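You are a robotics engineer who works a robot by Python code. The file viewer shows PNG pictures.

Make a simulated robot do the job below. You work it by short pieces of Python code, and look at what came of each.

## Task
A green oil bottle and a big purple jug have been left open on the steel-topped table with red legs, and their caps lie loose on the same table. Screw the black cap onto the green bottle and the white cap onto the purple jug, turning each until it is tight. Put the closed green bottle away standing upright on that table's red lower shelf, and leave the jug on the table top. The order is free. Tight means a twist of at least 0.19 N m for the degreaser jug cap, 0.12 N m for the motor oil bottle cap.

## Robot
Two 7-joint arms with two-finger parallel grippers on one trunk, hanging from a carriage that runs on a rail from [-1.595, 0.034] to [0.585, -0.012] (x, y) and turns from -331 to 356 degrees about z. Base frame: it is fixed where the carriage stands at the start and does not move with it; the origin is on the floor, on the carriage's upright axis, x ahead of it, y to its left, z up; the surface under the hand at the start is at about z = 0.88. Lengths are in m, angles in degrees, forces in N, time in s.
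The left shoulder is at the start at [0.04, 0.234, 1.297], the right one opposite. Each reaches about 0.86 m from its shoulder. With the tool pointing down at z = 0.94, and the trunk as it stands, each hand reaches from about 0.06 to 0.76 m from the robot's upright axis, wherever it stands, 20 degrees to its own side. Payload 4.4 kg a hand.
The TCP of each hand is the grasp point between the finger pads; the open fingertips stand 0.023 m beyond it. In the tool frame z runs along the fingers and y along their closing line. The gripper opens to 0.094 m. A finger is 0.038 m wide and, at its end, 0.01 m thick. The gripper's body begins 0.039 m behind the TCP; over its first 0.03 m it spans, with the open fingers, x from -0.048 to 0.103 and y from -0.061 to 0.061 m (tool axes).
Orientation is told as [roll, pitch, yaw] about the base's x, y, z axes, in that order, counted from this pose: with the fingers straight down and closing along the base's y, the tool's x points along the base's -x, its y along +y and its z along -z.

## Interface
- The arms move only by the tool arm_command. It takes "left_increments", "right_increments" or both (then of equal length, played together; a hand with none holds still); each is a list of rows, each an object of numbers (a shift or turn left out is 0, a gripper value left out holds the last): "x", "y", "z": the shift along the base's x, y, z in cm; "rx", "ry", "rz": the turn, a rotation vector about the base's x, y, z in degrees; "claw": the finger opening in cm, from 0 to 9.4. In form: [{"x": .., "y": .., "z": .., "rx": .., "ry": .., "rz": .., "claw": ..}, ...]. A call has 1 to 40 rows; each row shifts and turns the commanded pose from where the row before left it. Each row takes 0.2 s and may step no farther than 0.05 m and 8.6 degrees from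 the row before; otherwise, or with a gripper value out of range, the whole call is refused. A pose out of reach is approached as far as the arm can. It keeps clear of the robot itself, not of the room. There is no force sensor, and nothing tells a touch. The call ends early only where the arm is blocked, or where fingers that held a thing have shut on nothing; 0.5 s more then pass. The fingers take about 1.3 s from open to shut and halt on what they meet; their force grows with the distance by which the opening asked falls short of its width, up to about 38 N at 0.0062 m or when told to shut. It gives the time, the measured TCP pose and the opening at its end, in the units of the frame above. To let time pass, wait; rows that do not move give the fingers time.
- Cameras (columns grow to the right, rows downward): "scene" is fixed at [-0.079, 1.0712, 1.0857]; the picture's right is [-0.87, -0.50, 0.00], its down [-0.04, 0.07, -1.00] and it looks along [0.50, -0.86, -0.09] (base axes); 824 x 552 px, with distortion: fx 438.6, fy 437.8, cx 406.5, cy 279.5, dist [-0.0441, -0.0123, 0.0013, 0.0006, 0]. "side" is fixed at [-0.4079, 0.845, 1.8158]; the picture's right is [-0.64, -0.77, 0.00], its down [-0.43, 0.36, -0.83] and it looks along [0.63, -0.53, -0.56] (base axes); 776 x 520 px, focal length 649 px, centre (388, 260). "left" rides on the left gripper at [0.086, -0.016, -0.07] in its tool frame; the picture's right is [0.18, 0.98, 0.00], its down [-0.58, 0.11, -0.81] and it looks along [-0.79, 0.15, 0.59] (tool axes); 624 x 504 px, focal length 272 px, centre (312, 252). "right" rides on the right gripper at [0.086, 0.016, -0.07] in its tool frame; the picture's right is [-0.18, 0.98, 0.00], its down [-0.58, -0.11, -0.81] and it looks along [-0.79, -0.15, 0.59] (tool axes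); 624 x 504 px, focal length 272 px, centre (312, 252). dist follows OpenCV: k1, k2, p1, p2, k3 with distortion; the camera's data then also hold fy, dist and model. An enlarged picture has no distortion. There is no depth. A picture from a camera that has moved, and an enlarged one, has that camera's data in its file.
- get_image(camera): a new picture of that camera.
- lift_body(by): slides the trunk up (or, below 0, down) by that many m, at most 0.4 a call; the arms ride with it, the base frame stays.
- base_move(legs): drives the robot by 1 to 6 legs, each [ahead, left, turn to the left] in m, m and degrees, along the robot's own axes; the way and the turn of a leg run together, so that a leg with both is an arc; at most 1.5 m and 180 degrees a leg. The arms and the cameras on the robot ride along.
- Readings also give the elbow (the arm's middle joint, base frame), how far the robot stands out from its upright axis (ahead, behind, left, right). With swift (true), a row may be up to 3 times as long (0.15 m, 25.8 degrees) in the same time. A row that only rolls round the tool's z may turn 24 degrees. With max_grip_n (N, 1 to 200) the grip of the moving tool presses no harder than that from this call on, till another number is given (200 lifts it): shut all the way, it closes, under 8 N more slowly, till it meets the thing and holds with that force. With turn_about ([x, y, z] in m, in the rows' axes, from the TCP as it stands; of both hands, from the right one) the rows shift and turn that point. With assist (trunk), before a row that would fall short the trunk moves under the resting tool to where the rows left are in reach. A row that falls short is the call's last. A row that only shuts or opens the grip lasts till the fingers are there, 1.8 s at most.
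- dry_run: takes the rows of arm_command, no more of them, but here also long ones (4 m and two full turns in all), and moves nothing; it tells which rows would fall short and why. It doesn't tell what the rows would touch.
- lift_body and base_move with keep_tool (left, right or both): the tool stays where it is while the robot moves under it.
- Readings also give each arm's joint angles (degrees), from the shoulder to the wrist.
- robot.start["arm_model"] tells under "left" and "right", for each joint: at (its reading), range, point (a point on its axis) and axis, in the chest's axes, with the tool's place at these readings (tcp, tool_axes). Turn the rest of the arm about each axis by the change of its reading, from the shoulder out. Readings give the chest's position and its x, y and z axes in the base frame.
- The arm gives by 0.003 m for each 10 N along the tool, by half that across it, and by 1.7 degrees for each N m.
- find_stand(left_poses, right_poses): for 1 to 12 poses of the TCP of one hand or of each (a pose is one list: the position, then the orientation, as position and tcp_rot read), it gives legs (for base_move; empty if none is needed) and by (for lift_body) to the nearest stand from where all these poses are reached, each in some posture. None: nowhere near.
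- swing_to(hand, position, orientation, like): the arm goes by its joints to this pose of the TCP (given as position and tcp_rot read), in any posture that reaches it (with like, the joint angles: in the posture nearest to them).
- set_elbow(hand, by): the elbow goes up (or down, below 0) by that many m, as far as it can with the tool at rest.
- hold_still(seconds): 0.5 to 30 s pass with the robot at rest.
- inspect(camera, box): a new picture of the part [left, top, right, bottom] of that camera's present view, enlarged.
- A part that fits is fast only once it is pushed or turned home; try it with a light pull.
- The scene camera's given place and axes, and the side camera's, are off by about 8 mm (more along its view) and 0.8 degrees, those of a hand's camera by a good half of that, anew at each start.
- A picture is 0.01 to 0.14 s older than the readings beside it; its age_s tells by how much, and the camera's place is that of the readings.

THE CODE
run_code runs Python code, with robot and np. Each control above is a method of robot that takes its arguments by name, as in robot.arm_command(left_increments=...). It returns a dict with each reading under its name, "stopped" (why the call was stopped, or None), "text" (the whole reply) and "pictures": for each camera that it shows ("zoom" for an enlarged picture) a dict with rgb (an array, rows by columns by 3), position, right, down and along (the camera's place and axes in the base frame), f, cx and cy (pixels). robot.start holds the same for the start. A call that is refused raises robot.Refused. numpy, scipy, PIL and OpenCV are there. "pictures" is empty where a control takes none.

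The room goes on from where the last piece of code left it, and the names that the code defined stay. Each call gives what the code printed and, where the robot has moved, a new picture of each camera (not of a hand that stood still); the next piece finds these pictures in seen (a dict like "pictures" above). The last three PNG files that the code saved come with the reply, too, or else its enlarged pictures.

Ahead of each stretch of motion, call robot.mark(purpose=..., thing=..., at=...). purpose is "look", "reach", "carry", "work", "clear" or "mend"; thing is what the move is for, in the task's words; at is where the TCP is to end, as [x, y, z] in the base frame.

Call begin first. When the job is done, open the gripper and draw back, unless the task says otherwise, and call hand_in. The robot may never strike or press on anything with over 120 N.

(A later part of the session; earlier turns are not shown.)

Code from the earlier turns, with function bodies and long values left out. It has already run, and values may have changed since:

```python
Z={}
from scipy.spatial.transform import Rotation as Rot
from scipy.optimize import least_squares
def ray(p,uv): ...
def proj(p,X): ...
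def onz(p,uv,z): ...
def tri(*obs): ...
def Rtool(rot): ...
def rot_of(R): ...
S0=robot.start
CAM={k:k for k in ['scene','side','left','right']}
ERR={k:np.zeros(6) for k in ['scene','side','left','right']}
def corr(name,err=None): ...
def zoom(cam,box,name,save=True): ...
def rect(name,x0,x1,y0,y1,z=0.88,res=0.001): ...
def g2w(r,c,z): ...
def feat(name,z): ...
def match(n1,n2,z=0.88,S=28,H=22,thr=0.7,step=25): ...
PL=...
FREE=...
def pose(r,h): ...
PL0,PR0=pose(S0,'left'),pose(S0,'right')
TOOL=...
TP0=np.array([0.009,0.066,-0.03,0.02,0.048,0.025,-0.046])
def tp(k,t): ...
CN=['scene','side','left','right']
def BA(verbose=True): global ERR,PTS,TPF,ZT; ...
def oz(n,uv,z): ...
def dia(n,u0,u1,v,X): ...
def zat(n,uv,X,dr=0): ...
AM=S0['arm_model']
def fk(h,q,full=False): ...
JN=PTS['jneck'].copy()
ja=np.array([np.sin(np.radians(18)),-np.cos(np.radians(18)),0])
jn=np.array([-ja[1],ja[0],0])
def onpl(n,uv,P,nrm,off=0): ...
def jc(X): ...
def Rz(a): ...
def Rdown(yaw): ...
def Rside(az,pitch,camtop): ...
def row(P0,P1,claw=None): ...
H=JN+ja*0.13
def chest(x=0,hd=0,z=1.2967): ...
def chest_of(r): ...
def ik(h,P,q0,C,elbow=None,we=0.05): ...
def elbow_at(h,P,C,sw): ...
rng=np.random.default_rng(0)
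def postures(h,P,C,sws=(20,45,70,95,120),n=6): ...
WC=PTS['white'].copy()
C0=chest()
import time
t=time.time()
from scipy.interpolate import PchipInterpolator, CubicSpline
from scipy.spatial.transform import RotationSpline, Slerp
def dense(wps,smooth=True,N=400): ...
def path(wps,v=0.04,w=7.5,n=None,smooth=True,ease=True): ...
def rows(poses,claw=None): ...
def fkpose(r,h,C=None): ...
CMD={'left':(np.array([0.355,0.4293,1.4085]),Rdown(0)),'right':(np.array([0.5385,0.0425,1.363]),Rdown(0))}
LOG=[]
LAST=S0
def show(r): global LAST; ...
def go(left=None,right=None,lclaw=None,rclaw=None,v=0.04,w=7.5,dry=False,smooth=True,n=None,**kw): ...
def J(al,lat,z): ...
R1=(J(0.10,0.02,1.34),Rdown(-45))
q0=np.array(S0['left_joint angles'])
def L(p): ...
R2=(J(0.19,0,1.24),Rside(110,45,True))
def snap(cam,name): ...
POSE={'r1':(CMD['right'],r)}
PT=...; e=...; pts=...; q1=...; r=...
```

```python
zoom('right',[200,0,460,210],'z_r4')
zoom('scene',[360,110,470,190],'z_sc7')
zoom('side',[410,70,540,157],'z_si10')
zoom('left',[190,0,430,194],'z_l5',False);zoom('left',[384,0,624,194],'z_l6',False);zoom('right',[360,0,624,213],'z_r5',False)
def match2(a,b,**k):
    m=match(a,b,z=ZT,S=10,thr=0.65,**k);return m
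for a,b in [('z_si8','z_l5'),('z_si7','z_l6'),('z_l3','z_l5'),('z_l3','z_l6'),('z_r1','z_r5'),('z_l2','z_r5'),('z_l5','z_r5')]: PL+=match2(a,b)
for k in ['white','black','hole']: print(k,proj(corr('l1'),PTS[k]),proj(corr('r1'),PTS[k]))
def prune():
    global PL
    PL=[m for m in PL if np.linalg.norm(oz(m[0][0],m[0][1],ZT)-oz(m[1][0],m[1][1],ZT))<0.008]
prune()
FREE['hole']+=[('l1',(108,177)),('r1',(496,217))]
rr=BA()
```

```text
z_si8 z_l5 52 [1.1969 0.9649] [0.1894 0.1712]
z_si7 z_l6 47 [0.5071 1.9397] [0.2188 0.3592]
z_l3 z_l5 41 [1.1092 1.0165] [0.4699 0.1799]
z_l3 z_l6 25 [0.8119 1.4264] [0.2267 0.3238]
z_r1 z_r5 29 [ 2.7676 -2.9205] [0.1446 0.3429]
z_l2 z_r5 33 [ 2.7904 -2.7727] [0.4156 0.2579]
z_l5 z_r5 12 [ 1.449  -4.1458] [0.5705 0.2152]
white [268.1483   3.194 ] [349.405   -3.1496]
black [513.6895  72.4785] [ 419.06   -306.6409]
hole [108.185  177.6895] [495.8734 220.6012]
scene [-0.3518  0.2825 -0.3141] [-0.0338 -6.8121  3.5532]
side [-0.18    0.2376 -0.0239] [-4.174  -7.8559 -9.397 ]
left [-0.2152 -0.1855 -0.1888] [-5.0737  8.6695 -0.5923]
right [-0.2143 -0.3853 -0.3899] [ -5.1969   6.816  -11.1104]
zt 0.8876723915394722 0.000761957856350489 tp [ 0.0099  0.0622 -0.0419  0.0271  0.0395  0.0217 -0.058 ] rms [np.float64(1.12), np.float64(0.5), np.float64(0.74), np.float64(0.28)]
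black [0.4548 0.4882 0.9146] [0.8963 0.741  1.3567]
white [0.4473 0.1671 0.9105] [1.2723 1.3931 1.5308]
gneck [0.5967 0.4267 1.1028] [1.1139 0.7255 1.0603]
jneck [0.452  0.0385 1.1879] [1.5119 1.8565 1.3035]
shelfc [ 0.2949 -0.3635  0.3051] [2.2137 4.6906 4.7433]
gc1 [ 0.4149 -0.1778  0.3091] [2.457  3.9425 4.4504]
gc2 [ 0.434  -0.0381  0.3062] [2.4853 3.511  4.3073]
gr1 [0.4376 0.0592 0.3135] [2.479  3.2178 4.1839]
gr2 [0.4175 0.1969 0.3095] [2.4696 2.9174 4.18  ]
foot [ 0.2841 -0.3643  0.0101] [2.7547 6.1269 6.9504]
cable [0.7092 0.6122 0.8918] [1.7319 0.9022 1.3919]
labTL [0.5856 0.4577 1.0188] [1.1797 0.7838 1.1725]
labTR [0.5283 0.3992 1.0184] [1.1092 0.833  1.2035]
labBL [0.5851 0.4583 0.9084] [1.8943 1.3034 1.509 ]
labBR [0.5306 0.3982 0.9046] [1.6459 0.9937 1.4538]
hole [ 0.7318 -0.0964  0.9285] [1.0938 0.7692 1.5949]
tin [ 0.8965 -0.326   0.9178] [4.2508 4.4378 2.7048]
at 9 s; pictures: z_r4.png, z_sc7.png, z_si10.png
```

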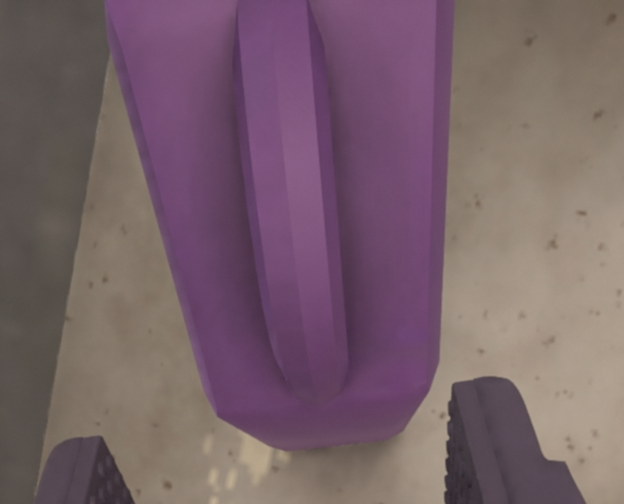

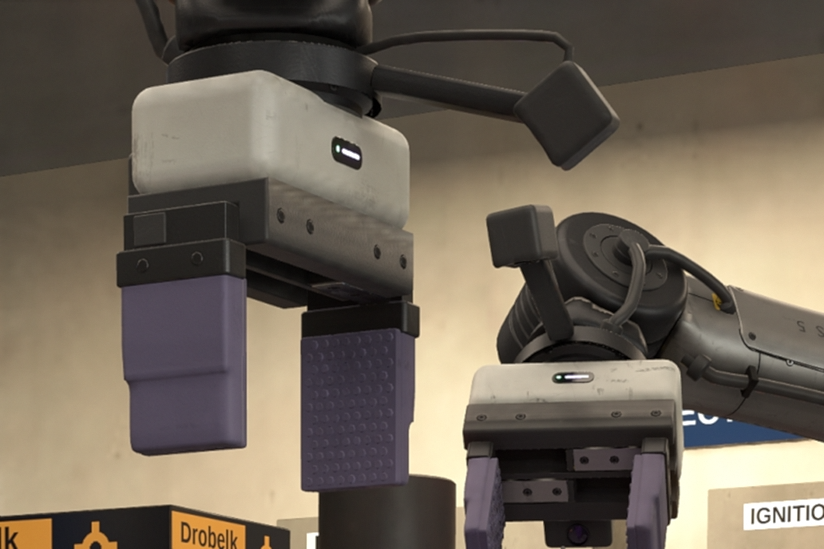

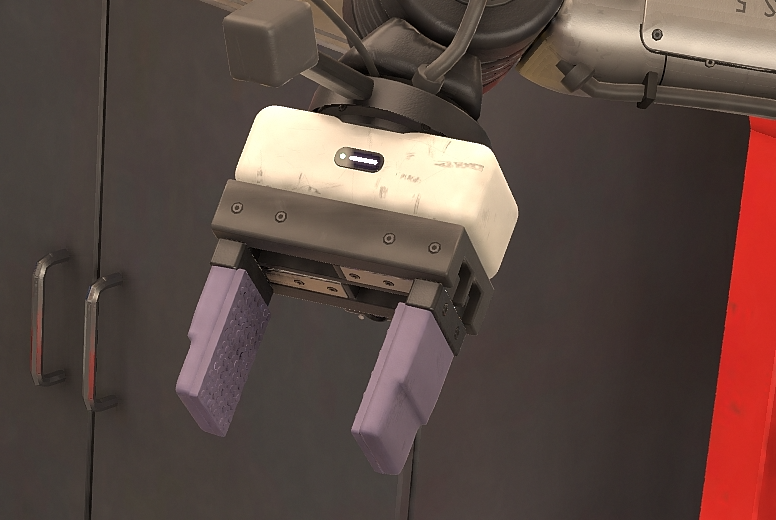

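```python
PL1=pose(LAST,'left');PR1=pose(LAST,'right')
TOOL+=[('f-',PL1,'z_sc7',(142,265)),('f+',PL1,'z_sc7',(196.5,258.5)),('e+',PL1,'z_sc7',(281,215.5)),('g+',PL1,'z_sc7',(310,227)),('g-',PL1,'z_sc7',(377,252)),('e-',PL1,'z_sc7',(403,261.5)),
('e+',PR1,'z_sc7',(482,417)),('g+',PR1,'z_sc7',(521,416)),('g-',PR1,'z_sc7',(616.5,414.5)),('e-',PR1,'z_sc7',(656,413.5)),
('e+',PR1,'z_si10',(237,208)),('g+',PR1,'z_si10',(281,216.5)),('g-',PR1,'z_si10',(389,238.5)),('e-',PR1,'z_si10',(434.5,247.5)),
((0,-0.047,0.023),PL1,'z_sc7',(349,489.5)),((0,-0.047,0.023),PL0,'z_sc6',(450,264.5)),((0,-0.047,0.023),PR0,'z_sc6',(513,537)),((0,-0.047,0.023),PR0,'z_si5',(471,391))]
_tp=tp
def tp(k,t): return _tp(k,t) if isinstance(k,str) else np.array(k)
def stn(n): return (CAM[n],)+tuple(np.round(Z[n]['position'],4)) if CAM[n] in('left','right') else None
PERR={}
def corr(name,err=None,perr=None):
    p=dict(Z[name]); e=(err or ERR)[CAM[name]]+(PERR if perr is None else perr).get(stn(name),0)
    Rm=np.stack([p['right'],p['down'],p['along']],1)
    p['position']=p['position']+Rm@e[3:]
    Rm=Rm@Rot.from_rotvec(e[:3]).as_matrix()
    p['right'],p['down'],p['along']=Rm.T
    return p
MOUNT={}
for h,s in(('left',1),('right',-1)):
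    MOUNT[h]=dict(position=np.array([0.086,-0.016*s,-0.07]),right=np.array([0.1845*s,0.98283,0]),down=np.array([-0.5815,0.1091*s,-0.8062]),along=np.array([-0.7923,0.1488*s,0.5917]))
def tcam(name,err=None):
    p=dict(Z[name]);p.update(MOUNT[CAM[name]]);e=(err or ERR)[CAM[name]]
    Rm=np.stack([p['right'],p['down'],p['along']],1);p['position']=p['position']+Rm@e[3:];Rm=Rm@Rot.from_rotvec(e[:3]).as_matrix();p['right'],p['down'],p['along']=Rm.T
    return p
def BA(verbose=True):
    global ERR,ZT,PTS,TPF,PERR
    keys=list(FREE)
    names=set(n for k in keys for n,_ in FREE[k])|set(t[2] for t in TOOL)|set(o[0] for m in PL for o in m)
    st=sorted(set(stn(n) for n in names)-{None});nk=32+3*len(keys)
    x0=np.concatenate([ERR[c] for c in CN]+[[0.88],TP0]+[tri(*[(corr(n),uv) for n,uv in FREE[k]])[0] for k in keys]+[np.zeros(6*len(st))])
    grp={}
    for (a,u),(b,v) in PL: grp.setdefault((a,b),[]).append(np.r_[u,v])
    grp={k:np.array(v) for k,v in grp.items()}
    def sg(n): return Z[n]['f']*(0.0018 if CAM[n] in('left','right') else 0.0007)
    def un(x): return {c:x[6*i:6*i+6] for i,c in enumerate(CN)},{s:x[nk+6*i:nk+6*i+6] for i,s in enumerate(st)}
    def res(x,parts=False):
        err,pe=un(x); zt=x[24]; t=x[25:32]; P=x[32:nk].reshape(-1,3)
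        C={n:corr(n,err,pe) for n in names}; r1=[];r2=[];r3=[];r4=[]
        for c in CN:
            s=1 if c in('scene','side') else 0.6
            r1+=list(err[c][:3]/np.radians(0.5*s))+list(err[c][3:]/(np.array([.006,.006,.01])*s))
        for e in pe.values(): r1+=list(e[:3]/np.radians(0.1))+list(e[3:]/0.0008)
        r1.append((zt-0.88)/0.004); r1+=list((t-TP0)/0.02)
        for k,X in zip(keys,P):
            for n,uv in FREE[k]: r2+=list((proj(C[n],X)-uv)/sg(n))
        for k,(p,R),n,uv in TOOL:
            if CAM[n] in('scene','side'): r3+=list((proj(C[n],p+R@tp(k,t))-uv)/(sg(n)*1.5))
            else: r3+=list((proj(tcam(n,err),tp(k,t))-uv)/(sg(n)*1.5))
        for (a,b),M in grp.items():
            p=C[a]; d=p['along']+((M[:,0:1]-p['cx'])*p['right']+(M[:,1:2]-p['cy'])*p['down'])/p['f']
            X=p['position']+d*(zt-p['position'][2])/d[:,2:3]
            r4+=list(((proj(C[b],X)-M[:,2:])/(sg(b)*max(1,np.sqrt(len(M)/12)))).ravel())
        return (r1,r2,r3,r4) if parts else np.concatenate([r1,r2,r3,r4])
    s=least_squares(res,x0,loss='soft_l1',x_scale=0.005,max_nfev=25)
    x=s.x; ERR,PERR=un(x); ZT=x[24]; TPF=x[25:32]; PTS=dict(zip(keys,x[32:nk].reshape(-1,3)))
    sd=np.sqrt(np.diag(np.linalg.inv(s.jac.T@s.jac)))
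    for c in CN: print(c,np.degrees(ERR[c][:3]).round(2),(ERR[c][3:]*1000).round(1))
    for k,e in PERR.items(): print('  ',k[0],np.array(k[1:]),np.degrees(e[:3]).round(2),(e[3:]*1000).round(1))
    print('zt',ZT,sd[24],'tp',TPF,'rms',[float(np.sqrt(np.mean(np.square(r))).round(2)) for r in res(x,True)])
    for i,k in enumerate(keys):
        if verbose or k in('black','white','gneck','jneck','shelfc','foot'): print(k,PTS[k],(sd[32+3*i:35+3*i]*1000).round(1))
    return res(x,True)
rr=BA(False)
JN=PTS['jneck'].copy();WC=PTS['white'].copy()
X,e=tri((corr('z_r3'),(256,161)),(corr('z_r4'),(440,362)));print('corner',jc(X),e)
X,e=tri((corr('z_si4'),(556,295)),(corr('z_r4'),(213,403)));print('corner',jc(X),e)
for uv,z in [((274,10),1.163),((280,100),1.15),((290,215),1.13),((303,300),1.11),((315,400),1.075)]: print(uv,jc(oz('z_r4',uv,z)))
print([jc(oz('z_r4',uv,1.125)) for uv in [(248,215),(341,215)]],[jc(oz('z_r4',uv,1.065)) for uv in [(217,415),(432,385)]])
```

```text
scene [-0.47  0.24 -0.4 ] [-0.9 -6.9  6.8]
side [-0.15  0.22 -0.08] [-5.3 -5.3 -6.3]
left [-0.26 -0.09 -0.21] [-4.8  6.4  1.3]
right [-0.23 -0.37 -0.43] [-2.7  4.2 -7.5]
   left [0.269  0.4135 1.4787] [ 0.01 -0.03 -0.  ] [-0.2  0.3  0.1]
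   left [0.3541 0.2086 1.3117] [-0.04  0.06 -0.04] [-0.2  0.2  0.7]
   right [0.4538 0.0595 1.4329] [ 0.02 -0.   -0.02] [-0.5  0.  -0.2]
   right [ 0.5253 -0.1225  1.3504] [-0.03  0.02 -0.02] [-0.3  0.1 -0.6]
   right [ 0.5267 -0.1232  1.35  ] [-0.02 -0.04  0.01] [-0.4  0.2  0.3]
zt 0.8856873636367163 0.0016884498591830084 tp [ 0.0099  0.0636 -0.0386  0.0263  0.0402  0.0221 -0.0547] rms [0.65, 0.47, 1.43, 0.32]
black [0.455  0.4889 0.9134] [1.1 0.9 2. ]
white [0.4482 0.1684 0.9088] [1.3 1.4 1.9]
gneck [0.597  0.4275 1.1005] [1.2 0.9 1.8]
jneck [0.4535 0.0396 1.1854] [1.4 1.8 1.8]
shelfc [ 0.296  -0.3627  0.3041] [2.4 4.4 4. ]
foot [ 0.2848 -0.3636  0.0093] [2.8 5.3 5.7]
corner [0.1305 0.0461 1.0886] [0.0033 0.0033]
corner [ 0.1346 -0.0436  1.0802] [0.0006 0.0006]
(274, 10) [0.0487 0.0019 1.163 ]
(280, 100) [0.0633 0.0006 1.15  ]
(290, 215) [ 0.0864 -0.0007  1.13  ]
(303, 300) [0.1072 0.     1.11  ]
(315, 400) [ 0.1371 -0.0005  1.075 ]
[array([ 0.0823, -0.0151,  1.125 ]), array([0.0868, 0.0157, 1.125 ])] [array([ 0.1372, -0.045 ,  1.065 ]), array([0.1351, 0.0486, 1.065 ])]
at 9 s; pictures: none, as the robot has not moved
```

```python
for t,e in zip(TOOL,np.array(rr[2]).reshape(-1,2)): print(t[0],t[2],e.round(1))
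def totool(P,X): return P[1].T@(X-P[0])
for uv in [(303,491),(397,487),(303,337),(397,328)]: print('pad',uv,totool(PL1,onpl('z_sc7',uv,PL1[0],PL1[1][:,1],-0.047)))
for uv in [(267,241),(267,178),(413,296),(413,232)]: print('rail',uv,totool(PL1,onpl('z_sc7',uv,PL1[0],PL1[1][:,0],0.026)))
zoom('left',[60,110,300,304],'z_l7');zoom('left',[370,140,610,334],'z_l8')
zoom('scene',[365,140,425,185],'z_sc8')
```

```text
f- z_sc6 [0.6 0.3]
f+ z_sc6 [ 1.  -0.2]
f- z_sc6 [ 0.4 -1.2]
f+ z_sc6 [-0.1 -2.3]
f- z_si5 [-0.2 -0.6]
f+ z_si5 [-0.3 -0.5]
f- z_si6 [0.2 0.7]
f+ z_si6 [0.1 0.7]
e+ z_si5 [-0.1 -1.1]
g+ z_si5 [ 0.2 -1. ]
g- z_si5 [ 0.6 -1. ]
e+ z_sc6 [ 1.9 -0.4]
g+ z_sc6 [ 1.5 -1. ]
g- z_sc6 [ 1.2 -0.9]
e- z_sc6 [2.7 0.6]
e+ left [0.7 0.6]
g+ left [-0.6 -0. ]
g- left [-0.3 -0.1]
e- left [ 0.3 -0.5]
e+ right [-0.1 -0.1]
g+ right [-0.2  0.2]
g- right [-0.4 -0.5]
e- right [0.8 0.3]
f- z_sc7 [-1.9  0.4]
f+ z_sc7 [-2.1  0.4]
e+ z_sc7 [-1.8 -0.3]
g+ z_sc7 [-1.5 -0.4]
g- z_sc7 [-0.9 -0.1]
e- z_sc7 [-0.7  0.1]
e+ z_sc7 [-1.5  1.1]
g+ z_sc7 [-1.3  1.1]
g- z_sc7 [-0.6  0.8]
e- z_sc7 [-0.3  0.9]
e+ z_si10 [-1.1  0.1]
g+ z_si10 [-1.   0.2]
g- z_si10 [-0.4  0.3]
e- z_si10 [-0.3  0.4]
(0, -0.047, 0.023) z_sc7 [-2.1  5.4]
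(0, -0.047, 0.023) z_sc6 [-0.4  7.4]
(0, -0.047, 0.023) z_sc6 [0.5 2.4]
(0, -0.047, 0.023) z_si5 [-0.   3.6]
pad (303, 491) [-0.0157 -0.047   0.0169]
pad (397, 487) [ 0.0212 -0.047   0.0179]
pad (303, 337) [-0.0156 -0.047  -0.035 ]
pad (397, 328) [ 0.0211 -0.047  -0.0347]
rail (267, 241) [ 0.026   0.0448 -0.0459]
rail (267, 178) [ 0.026   0.0448 -0.0648]
rail (413, 296) [ 0.026  -0.0492 -0.0451]
rail (413, 232) [ 0.026  -0.0491 -0.066 ]
at 9 s; pictures: z_l7.png, z_l8.png, z_sc8.png
```

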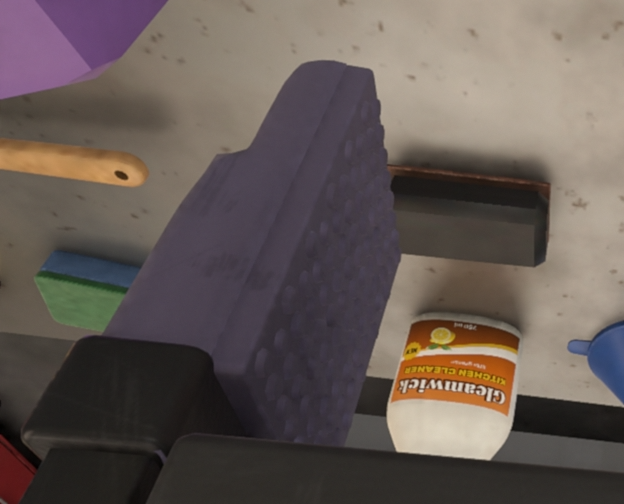

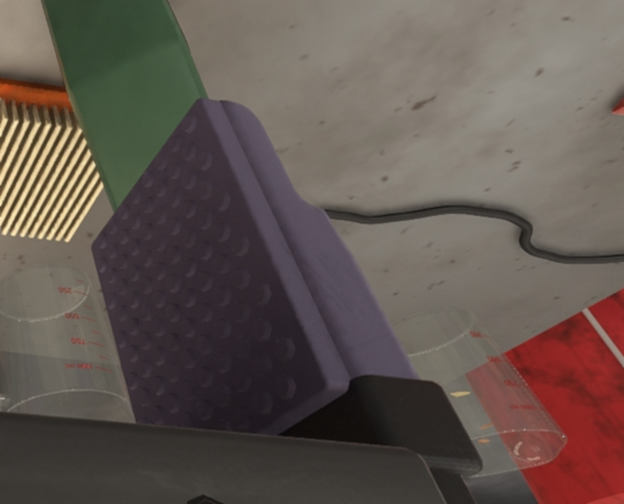

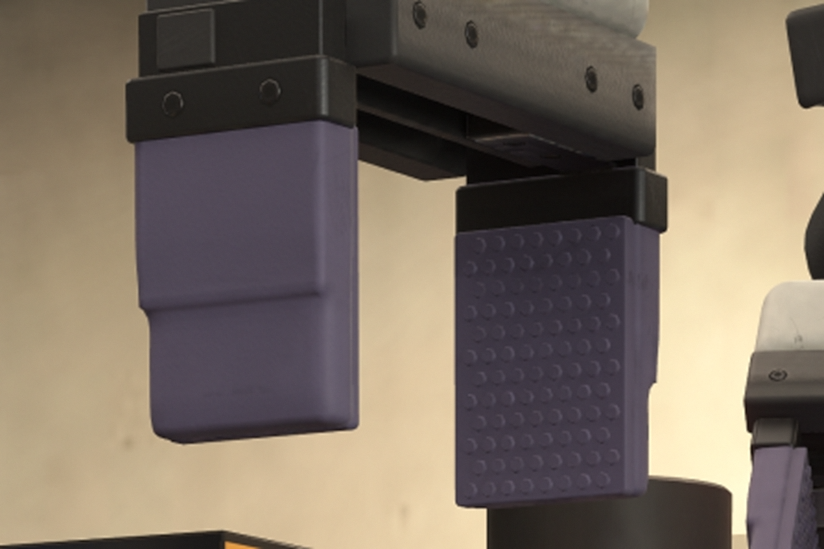

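```python
STA=[]  # (hand,pos,R)
def station(h,P):
    for i,(hh,p,R) in enumerate(STA):
        if hh==h and np.linalg.norm(p-P[0])<0.004 and Rot.from_matrix(R@P[1].T).magnitude()<0.012: return i
    STA.append((h,P[0].copy(),P[1].copy()));return len(STA)-1
for h,P in(('left',PL0),('right',PR0),('left',PL1),('right',PR1)): station(h,P)
def sidx(P):
    for i,(hh,p,R) in enumerate(STA):
        if np.linalg.norm(p-P[0])<0.004 and Rot.from_matrix(R@P[1].T).magnitude()<0.012: return i
_SC={}
def stn(n):
    h=CAM[n]
    if h not in MOUNT: return None
    if n not in _SC:
        p=Z[n];m=MOUNT[h]
        R=np.stack([p['right'],p['down'],p['along']],1)@np.stack([m['right'],m['down'],m['along']],1).T
        R=Rot.from_matrix(R).as_matrix()
        _SC[n]=station(h,(p['position']-R@m['position'],R))
    return _SC[n]
PERR={}
def spose(i,perr=None):
    e=(PERR if perr is None else perr).get(i,np.zeros(6));return STA[i][1]+e[3:],Rot.from_rotvec(e[:3]).as_matrix()@STA[i][2]
def corr(name,err=None,perr=None):
    i=stn(name)
    if i is None:
        p=dict(Z[name]); e=(err or ERR)[CAM[name]]
        Rm=np.stack([p['right'],p['down'],p['along']],1);p['position']=p['position']+Rm@e[3:];Rm=Rm@Rot.from_rotvec(e[:3]).as_matrix();p['right'],p['down'],p['along']=Rm.T
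        return p
    p=tcam(name,err);t,R=spose(i,perr)
    p['position']=t+R@p['position']
    for k in('right','down','along'):p[k]=R@p[k]
    return p
TP0=np.array([0.0099,0.0636,-0.0328,0.0263,0.0402,0.0221,-0.0489])
TOOL+=[((0.019,-0.047,0.023),PL1,'z_l7',(375,66)),((-0.019,-0.047,0.023),PL1,'z_l7',(401,254)),((0.019,0.047,0.023),PL1,'z_l8',(200,96)),((-0.019,0.047,0.023),PL1,'z_l8',(90,245))]
def BA(verbose=True):
    global ERR,ZT,PTS,TPF,PERR
    keys=list(FREE)
    names=set(n for k in keys for n,_ in FREE[k])|set(t[2] for t in TOOL)|set(o[0] for m in PL for o in m)
    ti=[sidx(t[1]) for t in TOOL]
    st=sorted((set(stn(n) for n in names)|set(ti))-{None});nk=32+3*len(keys)
    x0=np.concatenate([ERR[c] for c in CN]+[[0.88],TP0]+[tri(*[(corr(n),uv) for n,uv in FREE[k]])[0] for k in keys]+[np.zeros(6*len(st))])
    grp={}
    for (a,u),(b,v) in PL: grp.setdefault((a,b),[]).append(np.r_[u,v])
    grp={k:np.array(v) for k,v in grp.items()}
    def sg(n): return Z[n]['f']*(0.0018 if CAM[n] in('left','right') else 0.0007)
    def un(x): return {c:x[6*i:6*i+6] for i,c in enumerate(CN)},{s:x[nk+6*i:nk+6*i+6] for i,s in enumerate(st)}
    def res(x,parts=False):
        err,pe=un(x); zt=x[24]; t=x[25:32]; P=x[32:nk].reshape(-1,3)
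        C={n:corr(n,err,pe) for n in names}; SP={i:spose(i,pe) for i in st}; r1=[];r2=[];r3=[];r4=[]
        for c in CN:
            s=1 if c in('scene','side') else 0.6
            r1+=list(err[c][:3]/np.radians(0.5*s))+list(err[c][3:]/(np.array([.006,.006,.01])*s))
        for e in pe.values(): r1+=list(e[:3]/np.radians(0.2))+list(e[3:]/0.0015)
        r1.append((zt-0.88)/0.004); r1+=list((t-TP0)/np.array([.01,.01,.0007,.01,.01,.01,.0007]))
        for k,X in zip(keys,P):
            for n,uv in FREE[k]: r2+=list((proj(C[n],X)-uv)/sg(n))
        for (k,_,n,uv),i in zip(TOOL,ti):
            p,R=SP[i]
            if CAM[n] in('scene','side'): r3+=list((proj(C[n],p+R@tp(k,t))-uv)/(sg(n)))
            else: r3+=list((proj(tcam(n,err),tp(k,t))-uv)/(sg(n)*(1.5 if isinstance(k,str) else 3)))
        for (a,b),M in grp.items():
            p=C[a]; d=p['along']+((M[:,0:1]-p['cx'])*p['right']+(M[:,1:2]-p['cy'])*p['down'])/p['f']
            X=p['position']+d*(zt-p['position'][2])/d[:,2:3]
            r4+=list(((proj(C[b],X)-M[:,2:])/(sg(b)*max(1,np.sqrt(len(M)/12)))).ravel())
        return (r1,r2,r3,r4) if parts else np.concatenate([r1,r2,r3,r4])
    s=least_squares(res,x0,loss='soft_l1',f_scale=2,x_scale=0.005,max_nfev=25)
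    x=s.x; ERR,PERR=un(x); ZT=x[24]; TPF=x[25:32]; PTS=dict(zip(keys,x[32:nk].reshape(-1,3)))
    sd=np.sqrt(np.diag(np.linalg.inv(s.jac.T@s.jac)))
    for c in CN: print(c,np.degrees(ERR[c][:3]).round(2),(ERR[c][3:]*1000).round(1))
    for k,e in PERR.items(): print('  ',k,STA[k][0],STA[k][1],np.degrees(e[:3]).round(2),(e[3:]*1000).round(1))
    print('zt',ZT,sd[24],'tp',TPF,'rms',[float(np.sqrt(np.mean(np.square(r))).round(2)) for r in res(x,True)])
    for i,k in enumerate(keys):
        if verbose or k in('black','white','gneck','jneck','shelfc','foot'): print(k,PTS[k],(sd[32+3*i:35+3*i]*1000).round(1))
    return res(x,True)
rr=BA(False);print(np.array(rr[2])[-16:].round(1))
JN=PTS['jneck'].copy();WC=PTS['white'].copy()
X,e=tri((corr('z_si4'),(556,295)),(corr('z_r4'),(213,403)));print('corner',jc(X),e)
for uv,z in [((274,10),1.165),((280,100),1.16),((290,215),1.15),((303,300),1.135),((315,400),1.09)]: print(uv,jc(oz('z_r4',uv,z)))
print([jc(oz('z_r4',uv,1.145)) for uv in [(248,215),(341,215)]],[jc(oz('z_r4',uv,1.075)) for uv in [(217,415),(432,385)]])
for uv in [(333,152),(361,125),(395,111),(433,110),(466,141),(477,172),(478,220)]: print('outer',uv,jc(onpl('z_si4',uv,JN,jn,0.0)),jc(onpl('z_si4',uv,JN,jn,-0.01)))
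```

```text
scene [-0.44  0.09 -0.28] [ 0.7 -1.3  7.9]
side [-0.18  0.07 -0.08] [-3.2 -1.5  1. ]
left [-0.22  0.03 -0.2 ] [-4.8  2.1  6.6]
right [-0.16 -0.05 -0.41] [-3.1  0.  -2. ]
   0 left [0.355  0.4286 1.4086] [-0.02  0.09 -0.02] [0.  0.1 0.4]
   1 right [0.5376 0.0415 1.3643] [ 0.03 -0.06 -0.  ] [ 0.7  1.1 -1.7]
   2 left [0.4409 0.2259 1.24  ] [-0.05 -0.16  0.  ] [-0.9 -1.   0.8]
   3 right [ 0.5136 -0.1389  1.24  ] [ 0.01 -0.09  0.03] [-0.1 -0.2 -0. ]
zt 0.881323749810402 0.001498615836657487 tp [ 0.0099  0.0631 -0.033   0.0256  0.0394  0.0217 -0.0484] rms [0.51, 0.45, 0.5, 0.31]
black [0.4556 0.4892 0.9084] [1.3 1.3 1.6]
white [0.4491 0.1696 0.9037] [1.4 1.5 1.6]
gneck [0.5969 0.4282 1.0955] [1.4 1.3 1.2]
jneck [0.4542 0.0412 1.1797] [1.5 1.8 1.1]
shelfc [ 0.2997 -0.3597  0.2992] [2.4 4.1 4.1]
foot [ 0.2892 -0.3604  0.0049] [2.8 4.9 5.7]
[-0.4 -0.8 -1.2 -0.4  0.4 -0.9  0.3  0.5  0.8 -0.9  0.9  0.9 -0.8 -1.4 -0.8 -0.4]
corner [ 0.1331 -0.0438  1.0754] [0.0003 0.0003]
(274, 10) [0.0528 0.0012 1.165 ]
(280, 100) [0.0709 0.0005 1.16  ]
(290, 215) [ 0.0955 -0.      1.15  ]
(303, 300) [0.1146 0.0009 1.135 ]
(315, 400) [ 0.1386 -0.0002  1.09  ]
[array([ 0.0916, -0.0128,  1.145 ]), array([0.0957, 0.0145, 1.145 ])] [array([ 0.1379, -0.0424,  1.075 ]), array([0.1359, 0.0459, 1.075 ])]
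outer (333, 152) [ 0.0329 -0.      1.1695] [ 0.0141 -0.01    1.1809]
outer (361, 125) [ 0.0531 -0.      1.1711] [ 0.034  -0.01    1.1825]
outer (395, 111) [ 0.0789 -0.      1.1652] [ 0.0593 -0.01    1.1767]
outer (433, 110) [ 0.1093 -0.      1.1521] [ 0.0893 -0.01    1.1638]
outer (466, 141) [ 0.1385 -0.      1.1261] [ 0.1179 -0.01    1.1382]
outer (477, 172) [ 0.1497 -0.      1.1077] [ 0.1289 -0.01    1.1202]
outer (478, 220) [ 0.1532 -0.      1.0852] [ 0.1324 -0.01    1.098 ]
at 9 s; pictures: none, as the robot has not moved
```

```python
robot.mark(purpose='reach',thing='white cap (left hand) and purple jug handle (right hand)',at=L([WC[0],WC[1],0.9115]))
HG=(J(0.128,0,1.134),Rside(108,18,True))
r=go(left=[(np.array([WC[0],WC[1]+0.012,1.06]),Rdown(0)),(np.array([WC[0],WC[1],0.955]),Rdown(0))],right=[(J(0.165,0,1.165),Rside(108.5,26,True)),HG],lclaw=6.6,rclaw=6.0)
zoom('left',[170,0,430,210],'z_l9');zoom('right',[180,70,460,296],'z_r6');zoom('scene',[360,265,460,332],'z_sc9')
```

```text
t 10.8 stopped None base [0.0018, -0.0023, -0.1] chest [0.0007, -0.0003, 1.2971]
  left [0.4493, 0.1701, 0.955] [0.3, -0.2, 0.2] open 0.0662 q [92.5, 35.3, -124.6, 110.5, 79.0, -58.5, 78.0] elbow [0.3629, 0.4283, 1.2939]
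     read-cmd mm [0.2 0.5 0. ] deg [ 0.3 -0.2  0.2]  fk-cmd [ 2.1 -0.8  0.8] [ 0.19 -0.22  0.23]
  right [0.4936, -0.08, 1.1338] [0.7, 72.0, -71.1] open 0.0599 q [67.3, 42.3, -75.6, 96.5, -38.4, 58.2, -77.8] elbow [0.3154, -0.4618, 1.1896]
     read-cmd mm [-0.2  0.5 -0.2] deg [ 0.07 -0.21  0.23]  fk-cmd [ 0.4  0.7 -0.2] [ 0.02 -0.21  0.17]
at 11 s; pictures: scene, right, left, side, z_l9.png, z_r6.png, z_sc9.png
```

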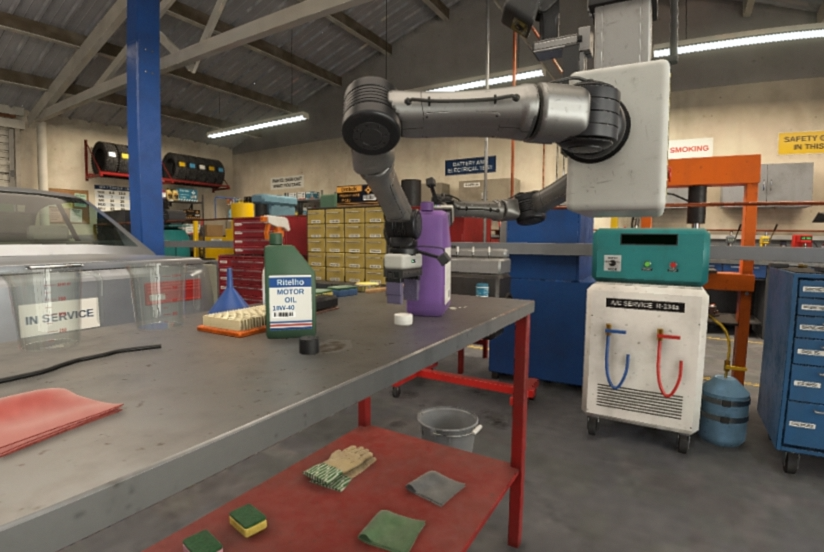

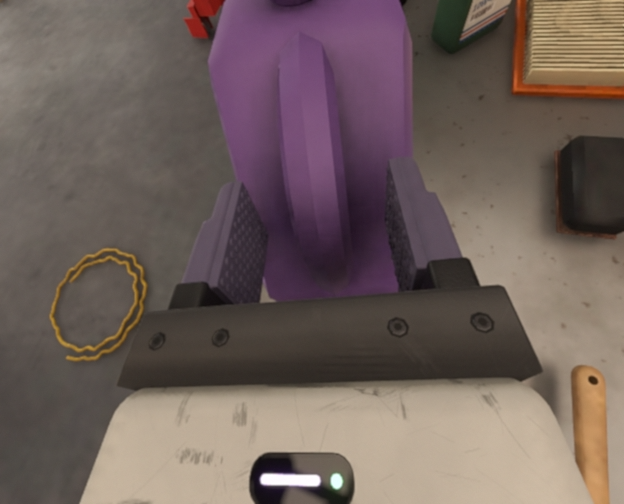

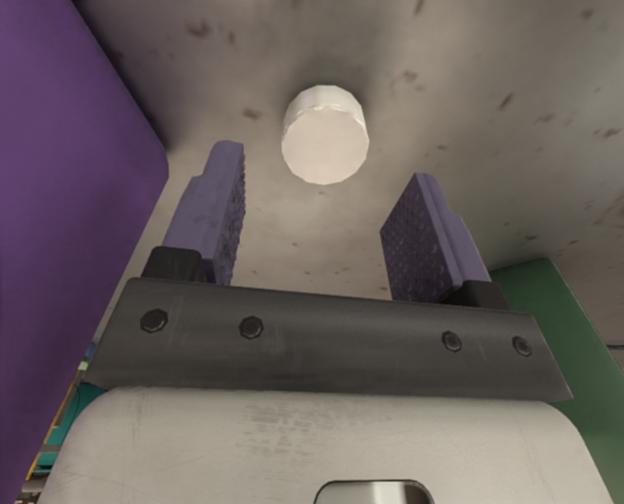

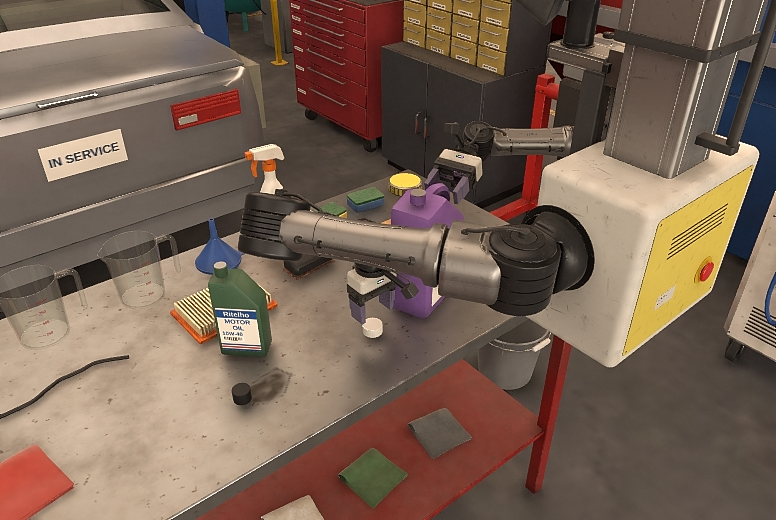

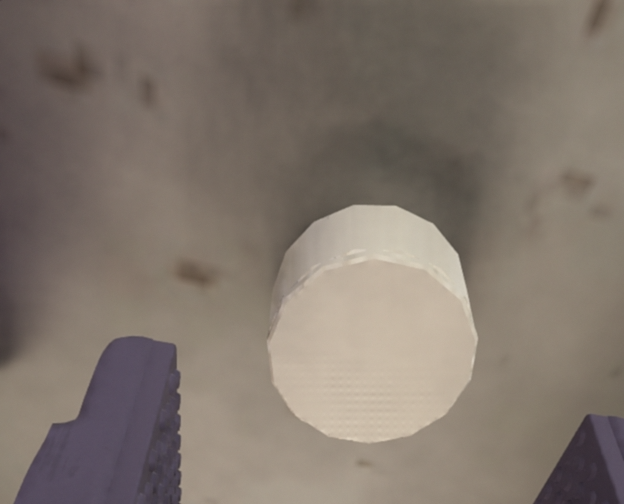

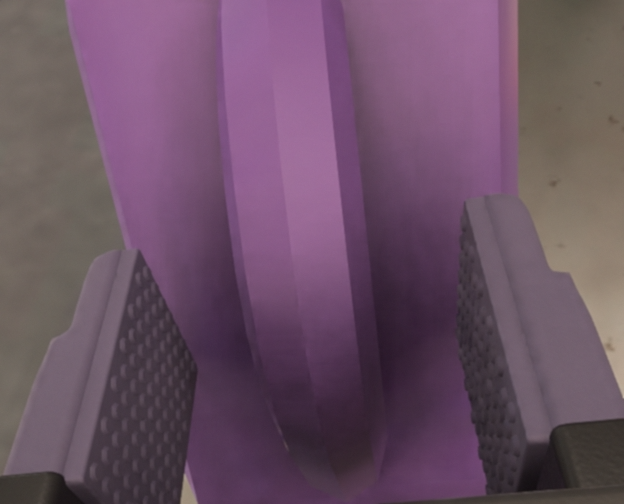

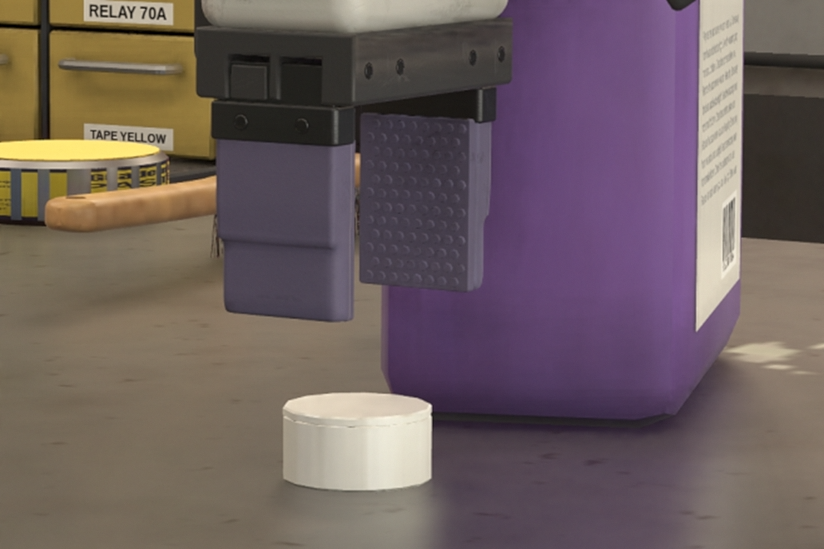

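```python
PL2=pose(LAST,'left');PR2=pose(LAST,'right');i2=station('left',PL2);station('right',PR2)
TOOL+=[('e+',PL2,'z_sc9',(368.5,70)),('g+',PL2,'z_sc9',(400.5,66)),('g-',PL2,'z_sc9',(473,58)),('e-',PL2,'z_sc9',(501,54.5)),((0,-0.0331,0.023),PL2,'z_sc9',(414.5,287.5))]
def circ(p,uvs,z):
    X=np.array([onz(p,uv,z)[:2] for uv in uvs]);A=np.c_[2*X,np.ones(len(X))];s=np.linalg.lstsq(A,(X**2).sum(1),rcond=None)[0]
    rad=np.sqrt(s[2]+s[0]**2+s[1]**2);return np.r_[s[:2],z],rad,np.std(np.linalg.norm(X-s[:2],axis=1)),np.degrees(np.arctan2(*(X-s[:2]).T[::-1])).round(0)
top=[(267,343),(273,381),(294,413),(327,435),(367,443),(408,436),(445,413),(470,380),(478,341),(469,304)]
c=circ(corr('z_l9'),top,WC[2]);print(c)
print(circ(corr('z_l9'),[(284,255),(314,221),(354,205),(396,206),(433,223),(458,254)],ZT))
FREE['white']+=[('z_l9',tuple(proj(corr('z_l9'),c[0]))),('z_sc9',(357.5,406))]
rr=BA(False)
print('cap in tool',totool(spose(i2),PTS['white']))
print('handle',[totool(spose(stn('z_r6')),oz('z_r6',uv,z)) for uv,z in [((229,215),1.135),((364,215),1.135),((244,320),1.12),((377,320),1.12)]])
zoom('side',[335,270,425,345],'z_si11');zoom('side',[385,140,495,230],'z_si12')
```

```text
(array([0.4467, 0.1715, 0.9037]), np.float64(0.021395927889977292), np.float64(0.00012522182376394702), array([-89., -66., -41., -15.,  10.,  36.,  63.,  88., 112., 135.]))
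(array([0.4483, 0.1719, 0.8813]), np.float64(0.021959024670606432), np.float64(5.755919151692375e-05), array([-112., -136., -159.,  179.,  157.,  134.]))
scene [-0.45  0.08 -0.28] [ 0.7 -0.4  5.9]
side [-0.18  0.06 -0.08] [-3.3 -0.8 -0.9]
left [-0.21  0.03 -0.2 ] [-4.9  2.1  6.6]
right [-0.16 -0.05 -0.41] [-3.   0.1 -2. ]
   0 left [0.355  0.4286 1.4086] [-0.02  0.1  -0.02] [-0.2  0.8  0.3]
   1 right [0.5376 0.0415 1.3643] [ 0.04 -0.05 -0.  ] [ 0.8  1.2 -2. ]
   2 left [0.4409 0.2259 1.24  ] [-0.04 -0.15  0.  ] [-1.  -0.6  0.3]
   3 right [ 0.5136 -0.1389  1.24  ] [ 0.   -0.1   0.02] [-0.1 -0.2 -0.4]
   4 left [0.4493 0.1701 0.955 ] [-0. -0. -0.] [ 0.4 -1.3  1.4]
zt 0.8802295103472272 0.001290470477372891 tp [ 0.0099  0.0633 -0.033   0.0256  0.0395  0.0217 -0.0485] rms [0.52, 0.44, 0.49, 0.31]
black [0.4556 0.49   0.9074] [1.2 1.3 1.3]
white [0.4486 0.1706 0.9029] [1.  1.1 1.2]
gneck [0.5971 0.4289 1.0948] [1.3 1.2 1.1]
jneck [0.4541 0.0414 1.1791] [1.4 1.8 1. ]
shelfc [ 0.2994 -0.36    0.2973] [2.3 4.1 3.9]
foot [ 0.2888 -0.3607  0.0026] [2.6 4.8 5.4]
cap in tool [0.0012 0.0015 0.0536]
handle [array([ 0.013 , -0.0151,  0.0359]), array([0.0114, 0.0128, 0.0314]), array([-0.0065, -0.0162,  0.0244]), array([-0.0079,  0.0132,  0.0206])]
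at 11 s; pictures: z_si11.png, z_si12.png
```

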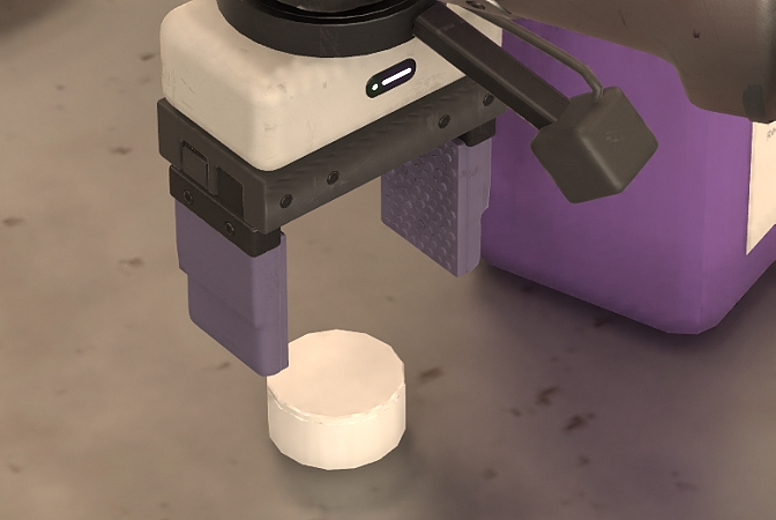

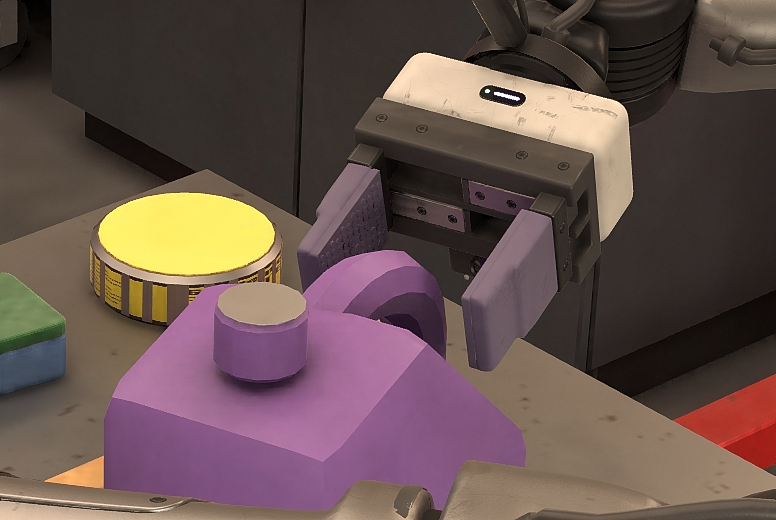

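```python
TOOL+=[('e+',PL2,'z_si11',(286.5,201.5)),('g+',PL2,'z_si11',(333,177.5)),('g-',PL2,'z_si11',(443.5,121.5)),('e-',PL2,'z_si11',(487.5,99.5)),
('e+',PR2,'z_si12',(381,118)),('g+',PR2,'z_si12',(421.5,129)),('g-',PR2,'z_si12',(522,155)),('e-',PR2,'z_si12',(563.5,166))]
GW=(CMD['left'][0]+np.array([-0.0011,0.0015,-0.0457]),Rdown(10.3))
r=go(left=[GW],right=[(CMD['right'][0]-0.0013*jn-0.002*ja,CMD['right'][1])],v=0.02,w=5)
r=robot.arm_command(left_increments=[{'claw':0}],right_increments=[{'claw':0}],max_grip_n=15);show(r)
zoom('left',[200,90,440,284],'z_l10');zoom('scene',[360,275,460,342],'z_sc10');zoom('side',[385,140,495,230],'z_si13')
```

```text
t 12.0 stopped None base [0.0018, -0.0023, -0.1] chest [0.0007, -0.0004, 1.2967]
  left [0.4475, 0.1712, 0.9099] [0.2, 0.0, 10.5] open 0.0662 q [87.1, 33.9, -125.4, 106.6, 75.1, -55.9, 88.5] elbow [0.3628, 0.4197, 1.261]
     read-cmd mm [-0.5  0.1  0.6] deg [0.2  0.04 0.2 ]  fk-cmd [ 0.3 -1.   0.6] [0.27 0.05 0.09]
  right [0.4925, -0.0786, 1.1329] [0.6, 71.8, -71.3] open 0.0599 q [67.3, 42.4, -75.6, 96.8, -38.5, 58.0, -77.6] elbow [0.3149, -0.4639, 1.1908]
     read-cmd mm [ 0.6  0.4 -1.1] deg [-0.13 -0.24  0.13]  fk-cmd [ 1.2 -0.7 -0.2] [-0.02 -0.21  0.12]
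t 14.4 stopped None base [0.0018, -0.0023, -0.1] chest [0.001, -0.0004, 1.2967]
  left [0.4478, 0.1713, 0.9099] [0.2, 0.0, 10.5] open 0.0425 q [87.1, 34.0, -125.4, 106.6, 75.0, -55.9, 88.5] elbow [0.3628, 0.4197, 1.261]
     read-cmd mm [-0.2  0.2  0.6] deg [0.2  0.04 0.2 ]  fk-cmd [ 1.1 -0.2  0.7] [ 0.29 -0.05  0.13]
  right [0.4926, -0.0787, 1.1332] [0.6, 71.8, -71.5] open 0.0259 q [67.3, 42.3, -75.6, 96.8, -38.5, 57.9, -77.6] elbow [0.3149, -0.4639, 1.1908]
     read-cmd mm [ 0.7  0.3 -0.8] deg [-0.13 -0.24 -0.07]  fk-cmd [1.6 0.3 0.1] [ 0.05 -0.25  0.12]
at 14 s; pictures: scene, right, left, side, z_l10.png, z_sc10.png, z_si13.png
```

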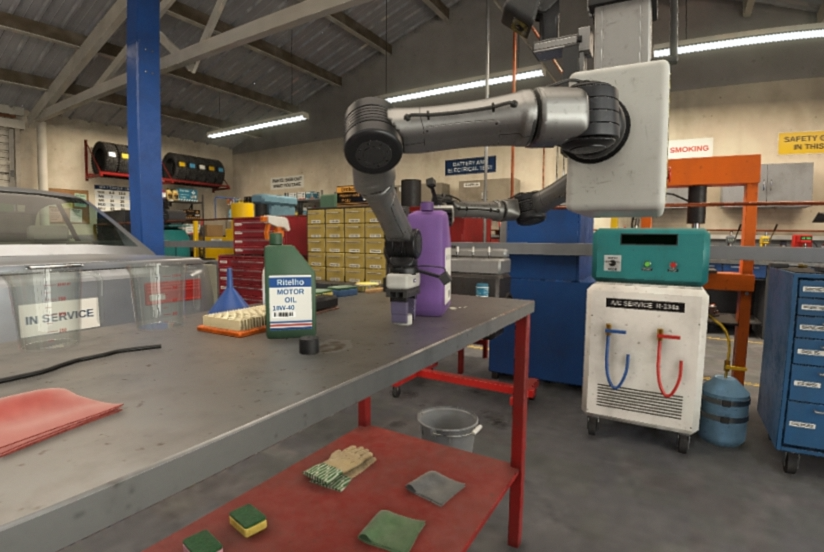

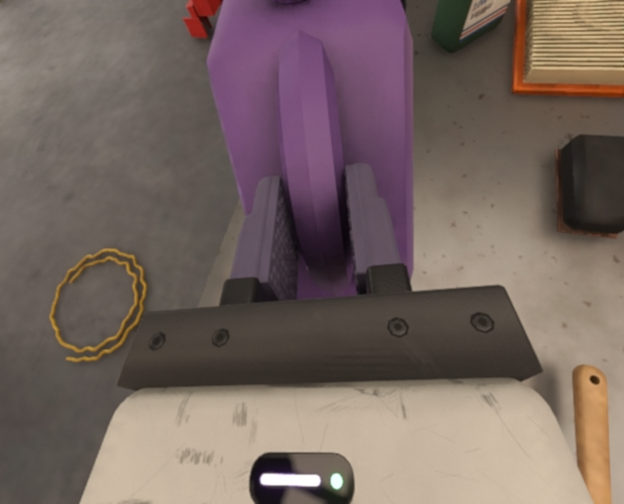

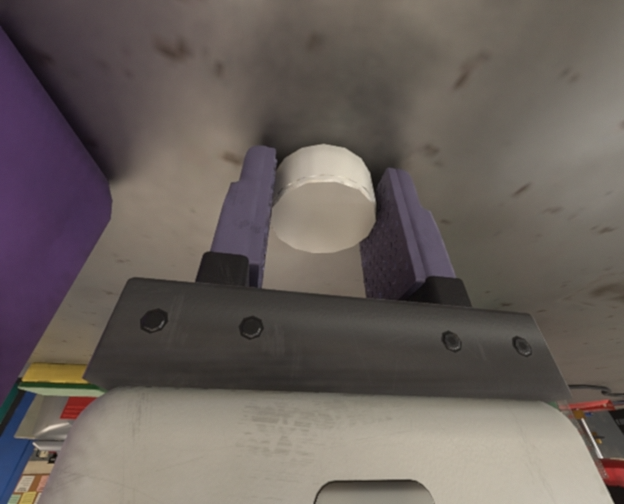

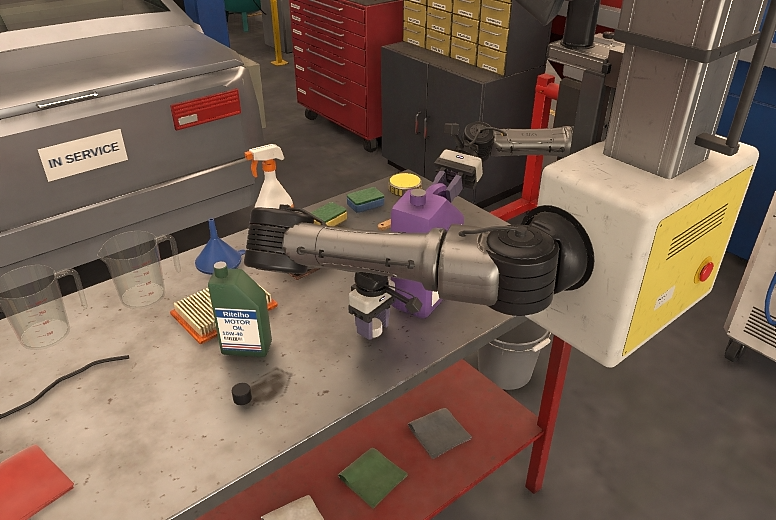

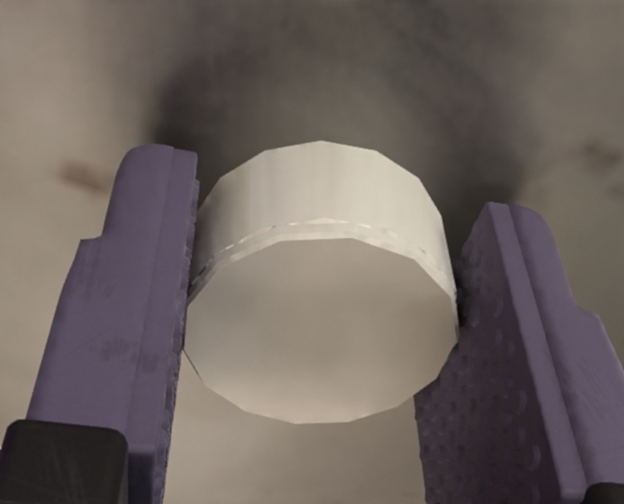

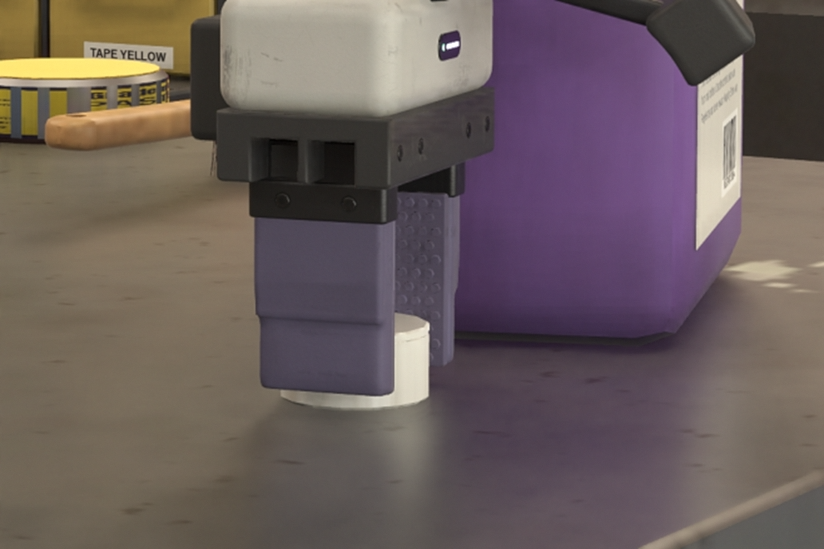

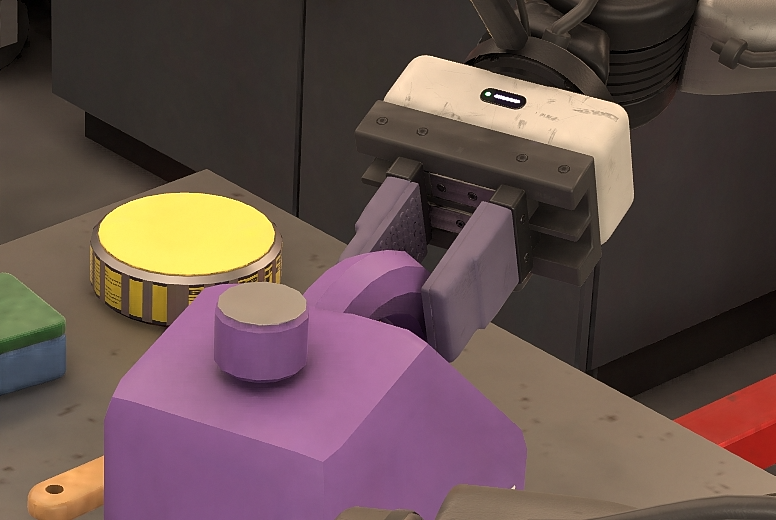

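```python
robot.mark(purpose='carry',thing='white cap',at=L([JN[0],JN[1],1.195]))
JN=PTS['jneck'].copy()
g=CMD['left'][0]
W=[(g+[0,0,0.12],Rdown(14)),(np.array([g[0],g[1]-0.015,1.17]),Rdown(38)),(np.array([0.451,0.105,1.24]),Rdown(62)),(np.array([JN[0],JN[1],1.242]),Rdown(80))]
r=go(left=W)
zoom('left',[200,70,440,264],'z_l11');zoom('scene',[385,160,475,220],'z_sc11');zoom('side',[370,130,480,220],'z_si14')
```

```text
t 17.5 stopped None base [0.0018, -0.0023, -0.1] chest [0.0007, -0.0007, 1.2979]
  left [0.4555, 0.0404, 1.2419] [0.2, -0.2, 80.0] open 0.0425 q [120.6, 21.4, -109.9, 106.5, 115.9, -75.9, 156.8] elbow [0.3556, 0.3428, 1.4687]
     read-cmd mm [ 1.4 -1.  -0.1] deg [0.23 0.16 0.  ]  fk-cmd [ 1.2 -1.6  0.3] [0.21 0.18 0.07]
  right [0.4926, -0.0787, 1.1332] [0.6, 71.8, -71.5] open 0.0259 q [67.2, 42.3, -75.8, 96.7, -38.5, 57.8, -77.8] elbow [0.3154, -0.461, 1.1913]
     read-cmd mm [ 0.7  0.3 -0.8] deg [-0.13 -0.24 -0.07]  fk-cmd [ 1.3 -0.1 -1. ] [-0.03 -0.2   0.05]
at 18 s; pictures: scene, left, side, z_l11.png, z_sc11.png, z_si14.png
```

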